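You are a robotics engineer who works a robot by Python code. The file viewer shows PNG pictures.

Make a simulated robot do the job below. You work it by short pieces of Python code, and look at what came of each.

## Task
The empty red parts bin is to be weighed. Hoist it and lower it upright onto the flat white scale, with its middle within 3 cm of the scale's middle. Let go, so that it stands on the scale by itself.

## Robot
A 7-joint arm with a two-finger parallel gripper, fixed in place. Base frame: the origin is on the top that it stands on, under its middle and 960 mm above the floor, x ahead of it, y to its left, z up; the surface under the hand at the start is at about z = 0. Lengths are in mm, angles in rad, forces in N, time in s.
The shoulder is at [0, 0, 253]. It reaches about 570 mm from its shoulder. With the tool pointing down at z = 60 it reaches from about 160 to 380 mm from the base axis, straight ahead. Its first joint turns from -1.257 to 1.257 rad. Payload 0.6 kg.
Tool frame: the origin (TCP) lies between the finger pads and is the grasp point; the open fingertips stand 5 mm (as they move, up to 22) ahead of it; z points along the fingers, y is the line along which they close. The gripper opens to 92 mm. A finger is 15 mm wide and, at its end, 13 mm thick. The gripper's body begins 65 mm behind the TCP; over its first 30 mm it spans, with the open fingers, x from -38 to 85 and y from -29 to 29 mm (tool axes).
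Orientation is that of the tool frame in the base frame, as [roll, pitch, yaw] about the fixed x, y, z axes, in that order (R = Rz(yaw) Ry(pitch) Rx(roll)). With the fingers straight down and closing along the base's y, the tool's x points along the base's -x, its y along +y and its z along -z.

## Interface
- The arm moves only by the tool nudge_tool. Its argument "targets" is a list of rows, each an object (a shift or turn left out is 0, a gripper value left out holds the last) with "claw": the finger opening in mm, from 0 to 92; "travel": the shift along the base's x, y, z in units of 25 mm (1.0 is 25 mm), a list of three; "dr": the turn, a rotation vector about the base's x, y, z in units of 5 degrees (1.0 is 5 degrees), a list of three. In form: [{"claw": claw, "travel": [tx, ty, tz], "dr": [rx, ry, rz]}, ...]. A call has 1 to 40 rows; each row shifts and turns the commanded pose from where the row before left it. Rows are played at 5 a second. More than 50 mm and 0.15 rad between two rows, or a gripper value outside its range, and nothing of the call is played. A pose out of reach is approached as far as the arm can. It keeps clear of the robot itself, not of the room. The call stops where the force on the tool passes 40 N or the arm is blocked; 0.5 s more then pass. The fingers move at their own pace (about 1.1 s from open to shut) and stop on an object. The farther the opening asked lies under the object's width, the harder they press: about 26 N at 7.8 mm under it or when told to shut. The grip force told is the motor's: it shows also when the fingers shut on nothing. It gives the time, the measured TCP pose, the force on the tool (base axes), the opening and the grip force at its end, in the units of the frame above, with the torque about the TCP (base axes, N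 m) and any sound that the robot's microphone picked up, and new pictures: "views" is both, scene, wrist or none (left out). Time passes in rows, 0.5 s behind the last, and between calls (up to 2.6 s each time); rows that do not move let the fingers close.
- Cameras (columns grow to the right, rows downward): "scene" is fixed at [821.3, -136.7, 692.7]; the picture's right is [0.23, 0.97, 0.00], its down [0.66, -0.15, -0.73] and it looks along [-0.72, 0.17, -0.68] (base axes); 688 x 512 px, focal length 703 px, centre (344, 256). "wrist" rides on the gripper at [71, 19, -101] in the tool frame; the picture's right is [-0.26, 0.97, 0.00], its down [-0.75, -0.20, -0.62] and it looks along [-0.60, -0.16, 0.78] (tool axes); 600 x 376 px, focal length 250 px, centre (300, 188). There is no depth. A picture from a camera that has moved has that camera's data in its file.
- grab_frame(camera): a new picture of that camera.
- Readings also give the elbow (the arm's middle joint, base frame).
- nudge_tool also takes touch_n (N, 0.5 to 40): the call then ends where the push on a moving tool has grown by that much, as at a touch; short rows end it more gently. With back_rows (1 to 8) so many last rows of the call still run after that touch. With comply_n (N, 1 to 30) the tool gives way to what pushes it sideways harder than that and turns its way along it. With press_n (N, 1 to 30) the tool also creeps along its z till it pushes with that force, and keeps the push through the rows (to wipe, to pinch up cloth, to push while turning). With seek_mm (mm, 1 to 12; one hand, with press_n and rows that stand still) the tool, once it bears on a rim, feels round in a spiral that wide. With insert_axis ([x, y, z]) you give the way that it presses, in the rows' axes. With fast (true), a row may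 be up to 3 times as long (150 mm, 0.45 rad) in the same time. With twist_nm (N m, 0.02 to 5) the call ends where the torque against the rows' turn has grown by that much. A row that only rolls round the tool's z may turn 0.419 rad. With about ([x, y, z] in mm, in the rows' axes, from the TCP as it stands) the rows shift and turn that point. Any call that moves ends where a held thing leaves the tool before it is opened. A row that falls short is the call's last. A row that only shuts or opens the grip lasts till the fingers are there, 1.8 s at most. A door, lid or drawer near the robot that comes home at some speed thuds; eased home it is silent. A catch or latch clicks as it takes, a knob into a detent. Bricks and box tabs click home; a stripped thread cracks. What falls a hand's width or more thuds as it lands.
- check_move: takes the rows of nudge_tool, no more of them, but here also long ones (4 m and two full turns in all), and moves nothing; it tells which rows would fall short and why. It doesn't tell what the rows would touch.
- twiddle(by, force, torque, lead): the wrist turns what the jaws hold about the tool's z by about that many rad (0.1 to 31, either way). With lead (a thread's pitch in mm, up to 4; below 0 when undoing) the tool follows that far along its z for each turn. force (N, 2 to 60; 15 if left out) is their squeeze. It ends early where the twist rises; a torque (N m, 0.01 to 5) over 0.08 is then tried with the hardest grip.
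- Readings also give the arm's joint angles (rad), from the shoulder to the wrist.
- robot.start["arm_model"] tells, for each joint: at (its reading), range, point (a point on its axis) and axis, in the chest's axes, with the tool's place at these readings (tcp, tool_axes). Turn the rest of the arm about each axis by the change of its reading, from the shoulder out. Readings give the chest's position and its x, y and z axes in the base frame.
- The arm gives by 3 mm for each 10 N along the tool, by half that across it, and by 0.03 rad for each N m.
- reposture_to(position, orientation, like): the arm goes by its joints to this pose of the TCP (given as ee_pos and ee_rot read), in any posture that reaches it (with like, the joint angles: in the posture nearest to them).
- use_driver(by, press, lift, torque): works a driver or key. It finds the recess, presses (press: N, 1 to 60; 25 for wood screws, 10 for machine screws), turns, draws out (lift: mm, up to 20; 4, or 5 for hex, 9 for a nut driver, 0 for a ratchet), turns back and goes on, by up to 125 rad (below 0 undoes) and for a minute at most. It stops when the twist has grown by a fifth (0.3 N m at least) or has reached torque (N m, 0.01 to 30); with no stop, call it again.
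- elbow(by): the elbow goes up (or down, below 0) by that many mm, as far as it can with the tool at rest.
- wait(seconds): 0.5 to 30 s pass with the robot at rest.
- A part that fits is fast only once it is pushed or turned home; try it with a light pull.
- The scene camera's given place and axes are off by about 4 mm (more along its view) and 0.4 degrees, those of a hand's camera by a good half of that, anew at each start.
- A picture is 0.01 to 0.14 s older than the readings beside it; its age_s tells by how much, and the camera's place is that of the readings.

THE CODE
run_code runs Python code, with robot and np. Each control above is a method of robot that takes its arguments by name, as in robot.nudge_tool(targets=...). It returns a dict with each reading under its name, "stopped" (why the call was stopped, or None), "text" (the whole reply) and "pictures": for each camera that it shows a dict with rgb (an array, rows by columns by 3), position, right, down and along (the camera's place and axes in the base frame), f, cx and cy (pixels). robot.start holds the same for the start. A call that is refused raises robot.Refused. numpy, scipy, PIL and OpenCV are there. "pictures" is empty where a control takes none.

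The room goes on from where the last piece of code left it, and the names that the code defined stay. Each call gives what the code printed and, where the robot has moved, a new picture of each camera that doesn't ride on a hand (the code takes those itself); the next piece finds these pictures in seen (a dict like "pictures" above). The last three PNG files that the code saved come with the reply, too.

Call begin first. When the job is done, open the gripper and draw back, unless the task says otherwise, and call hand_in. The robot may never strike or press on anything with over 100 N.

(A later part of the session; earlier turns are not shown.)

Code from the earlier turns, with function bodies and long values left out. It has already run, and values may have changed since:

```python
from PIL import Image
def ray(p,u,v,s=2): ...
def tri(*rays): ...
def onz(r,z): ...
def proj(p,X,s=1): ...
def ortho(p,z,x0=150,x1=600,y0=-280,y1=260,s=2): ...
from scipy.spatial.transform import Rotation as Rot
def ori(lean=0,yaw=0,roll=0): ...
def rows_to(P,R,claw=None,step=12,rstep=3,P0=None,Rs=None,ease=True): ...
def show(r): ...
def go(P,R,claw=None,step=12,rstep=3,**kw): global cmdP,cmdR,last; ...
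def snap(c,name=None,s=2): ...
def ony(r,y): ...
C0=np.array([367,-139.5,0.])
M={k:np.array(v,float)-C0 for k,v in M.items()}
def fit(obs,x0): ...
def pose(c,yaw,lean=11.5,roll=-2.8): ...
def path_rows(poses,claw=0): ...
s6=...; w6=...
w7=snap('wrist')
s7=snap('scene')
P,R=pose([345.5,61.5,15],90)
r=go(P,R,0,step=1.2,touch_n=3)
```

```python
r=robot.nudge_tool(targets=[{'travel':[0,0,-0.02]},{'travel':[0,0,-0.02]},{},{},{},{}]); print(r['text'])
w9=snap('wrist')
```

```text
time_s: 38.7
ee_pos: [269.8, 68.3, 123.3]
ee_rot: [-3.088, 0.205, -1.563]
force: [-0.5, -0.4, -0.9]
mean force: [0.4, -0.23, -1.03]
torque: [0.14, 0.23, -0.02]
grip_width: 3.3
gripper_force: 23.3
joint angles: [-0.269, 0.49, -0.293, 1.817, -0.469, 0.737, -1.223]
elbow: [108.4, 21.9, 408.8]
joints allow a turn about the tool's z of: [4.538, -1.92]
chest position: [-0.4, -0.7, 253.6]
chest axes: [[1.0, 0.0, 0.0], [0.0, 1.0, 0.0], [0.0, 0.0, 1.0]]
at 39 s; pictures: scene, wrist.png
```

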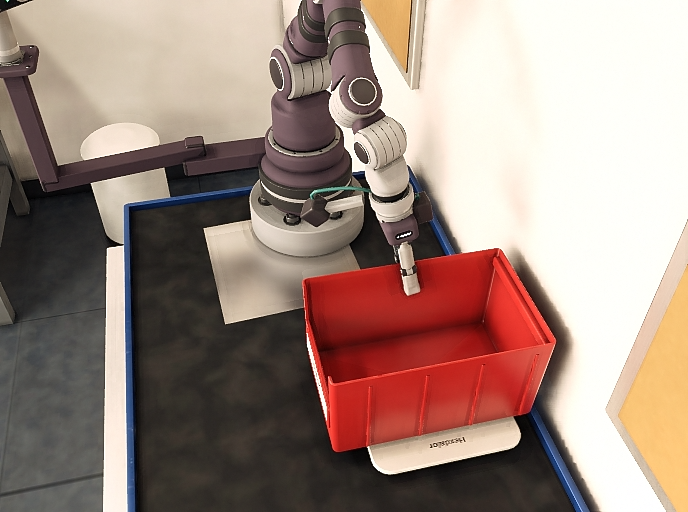

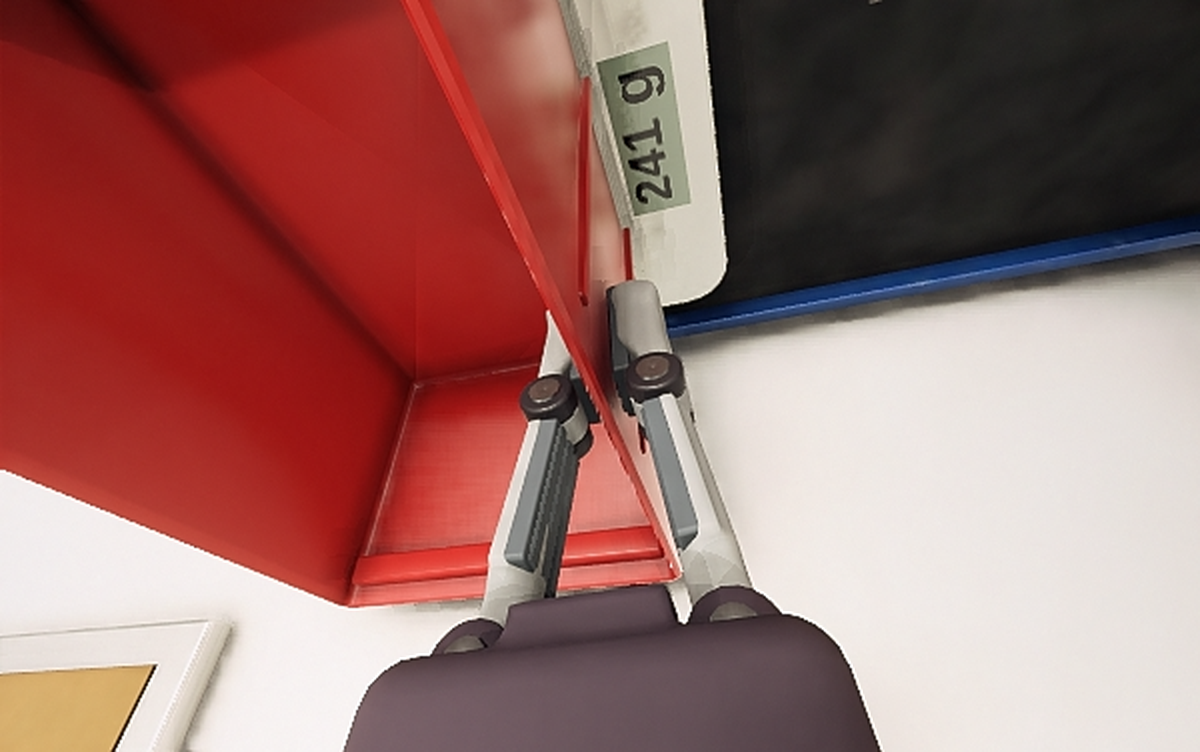

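```python
r=robot.nudge_tool(targets=[{'claw':c} for c in [4,8,14,22,32,40,40,40]]); print(r['text'])
cmdP=np.array(r['ee_pos'],float); cmdR=Rot.from_euler('xyz',r['ee_rot']).as_matrix()
w10=snap('wrist')
```

```text
time_s: 41.3
ee_pos: [271.1, 66.6, 124.3]
ee_rot: [-3.085, 0.205, -1.565]
force: [0.1, 0.1, -0.6]
mean force: [0.02, 0.03, 0.0]
torque: [-0.02, -0.03, 0.01]
grip_width: 40.4
gripper_force: 0.0
joint angles: [-0.271, 0.49, -0.295, 1.82, -0.464, 0.733, -1.225]
elbow: [104.8, 24.8, 410.2]
joints allow a turn about the tool's z of: [4.538, -1.92]
chest position: [-0.4, -0.7, 253.6]
chest axes: [[1.0, 0.0, 0.0], [0.0, 1.0, 0.0], [0.0, 0.0, 1.0]]
at 41 s; pictures: scene, wrist.png
```

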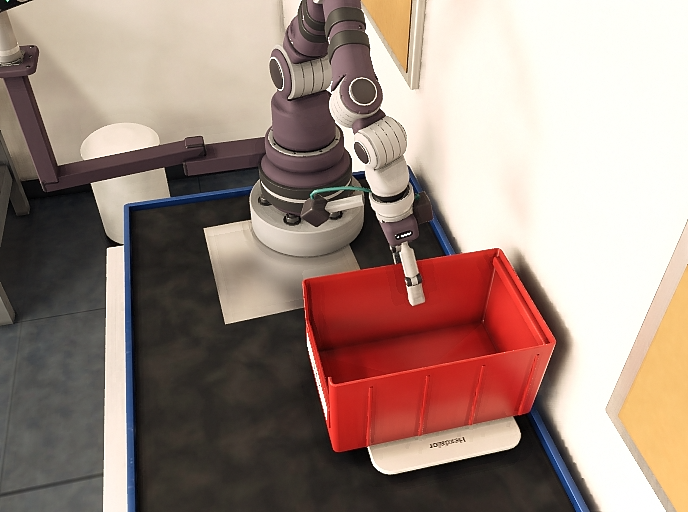

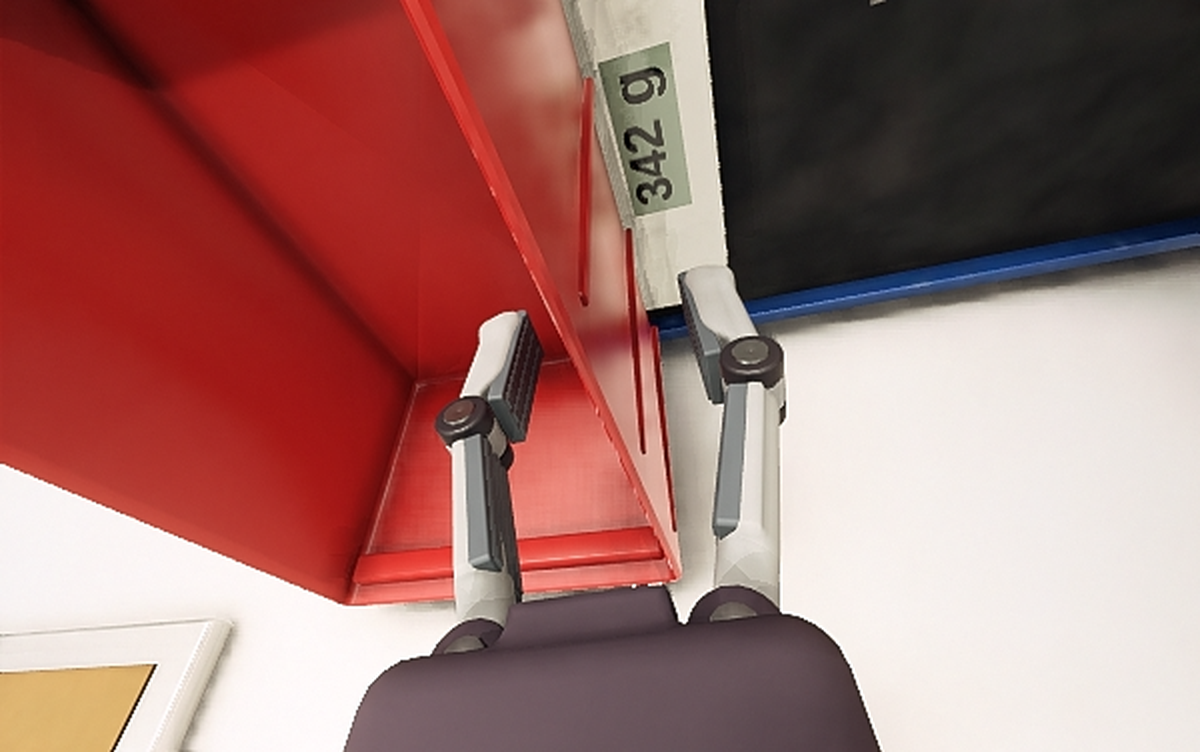

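```python
r=go(cmdP+[0,0,95],cmdR,40,step=8)
r=go([235,0,255],ori(0,45),92,step=10,rstep=4)
w11=snap('wrist'); s11=snap('scene')
```

```text
time_s: 44.5
ee_pos: [271.4, 67.8, 217.5]
ee_rot: [-3.084, 0.204, -1.565]
force: [0.6, 0.0, 0.3]
torque: [-0.01, 0.01, 0.02]
grip_width: 40.4
gripper_force: 0.1
joint angles: [-0.126, 0.321, -0.157, 1.529, -0.677, 1.159, -0.953]
elbow: [81.3, 5.8, 425.4]
joints allow a turn about the tool's z of: [5.236, -2.443]
chest position: [-0.4, -0.7, 253.6]
chest axes: [[1.0, 0.0, 0.0], [0.0, 1.0, 0.0], [0.0, 0.0, 1.0]]
time_s: 47.7
ee_pos: [234.0, 2.2, 253.0]
ee_rot: [3.136, -0.001, -2.355]
force: [-0.3, 0.5, -0.4]
torque: [-0.02, -0.03, 0.05]
grip_width: 92.0
gripper_force: 0.1
joint angles: [-0.19, 0.12, -0.271, 1.578, -0.297, 1.449, -0.572]
elbow: [45.2, 0.3, 440.7]
joints allow a turn about the tool's z of: [4.887, -3.316]
chest position: [-0.4, -0.7, 253.6]
chest axes: [[1.0, 0.0, 0.0], [0.0, 1.0, 0.0], [0.0, 0.0, 1.0]]
at 48 s; pictures: scene, wrist.png, scene.png
```

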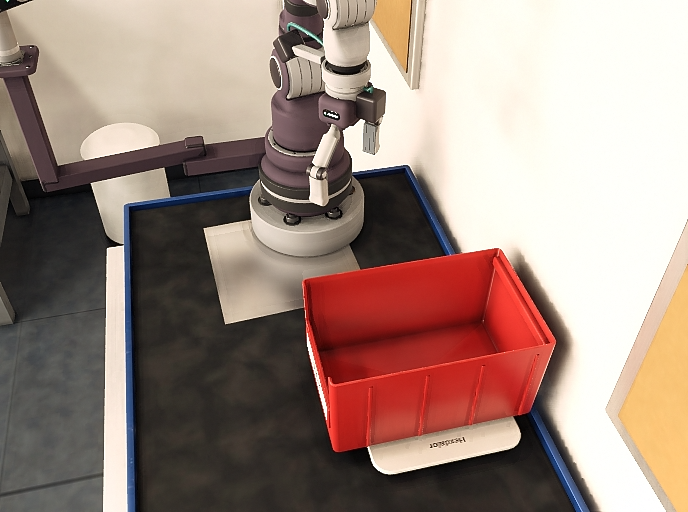

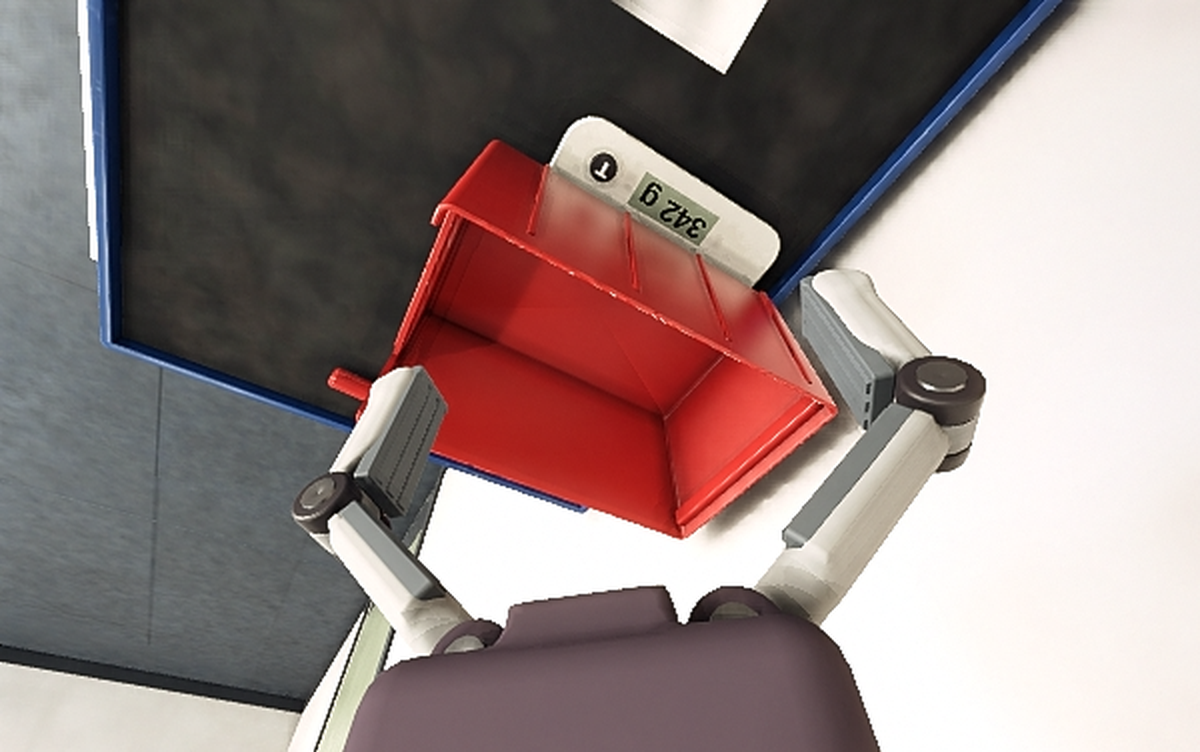

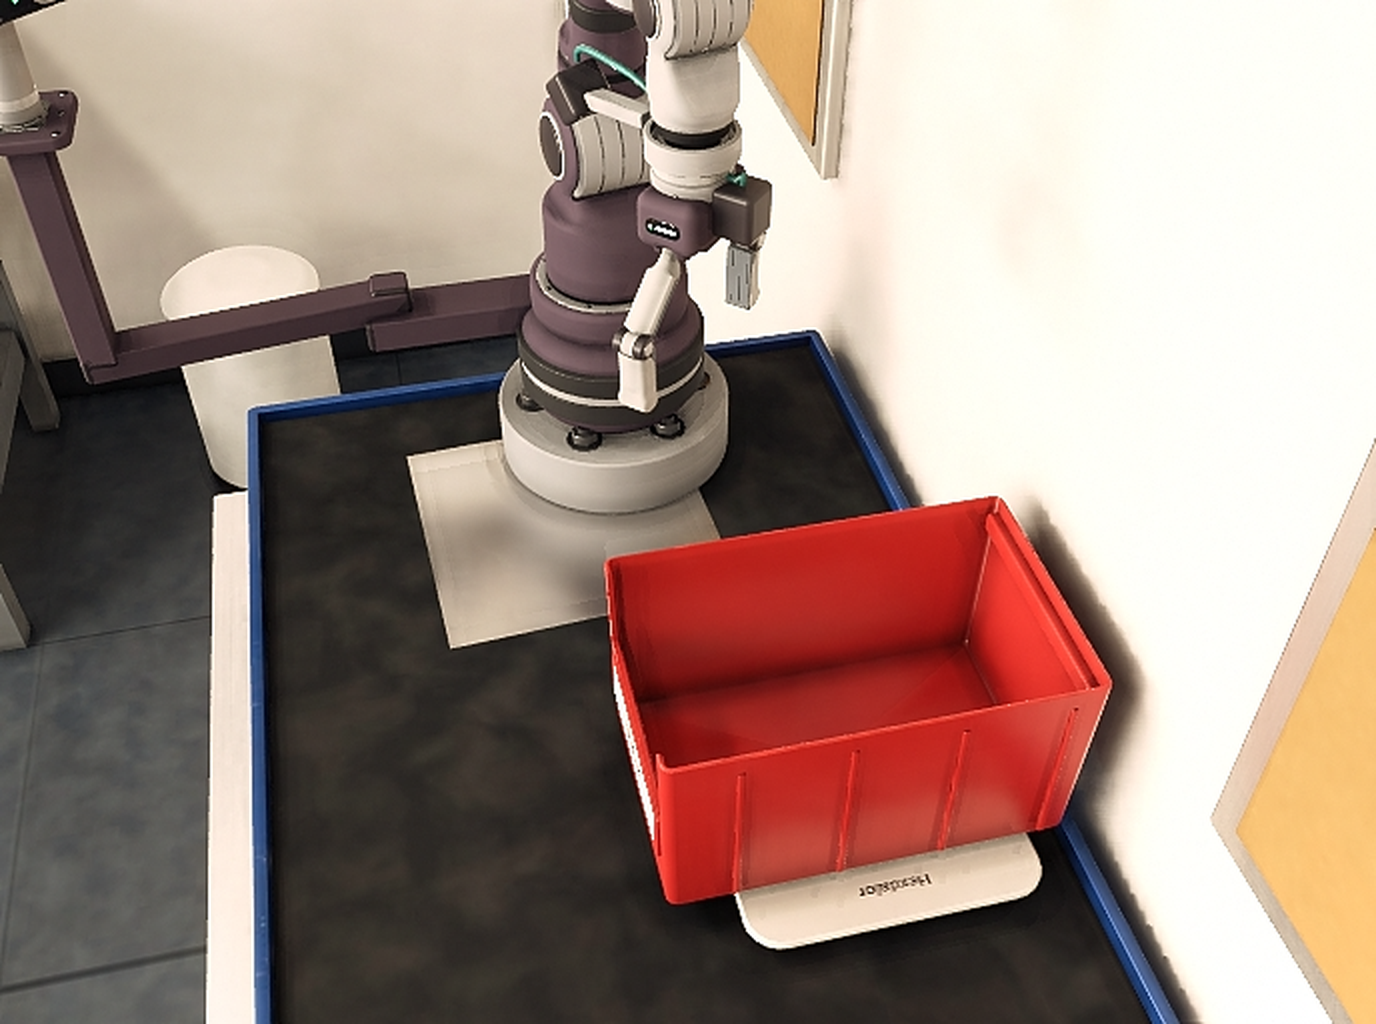

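```python
a=tri(ray(s11,606,561),ray(w11,440,208)); b=tri(ray(s11,998,497),ray(w11,836,411)); c=tri(ray(s11,1110,684),ray(w11,683,537))
d=onz(ray(s11,663,770),144)
print(a,b,c,d)
mid=(a[0]+b[0]+c[0]+d)/4; print('bin middle',mid,'offset',np.hypot(mid[0]-339.5,mid[1]-69.5))
print('T',onz(ray(w11,603,167),19),'logo',onz(ray(s11,896,886),19),onz(ray(scene0,896,886),19))
```

```text
(array([269.5, -56.3, 143.2]), [0.2, 0.2]) (array([269.3, 177. , 145.2]), [1.7, 1.7]) (array([415.5, 176.8, 144.1]), [0.1, 0.1]) [416.8 -55.7 144. ]
bin middle [342.775  60.45  144.125] offset 9.62435062744494
T [249.8  14.6  19. ] logo [429.9  70.6  19. ] [429.9  70.6  19. ]
at 48 s; pictures: none, as the robot has not moved
```

Request:
hand_in()

```text
Handed in.
```

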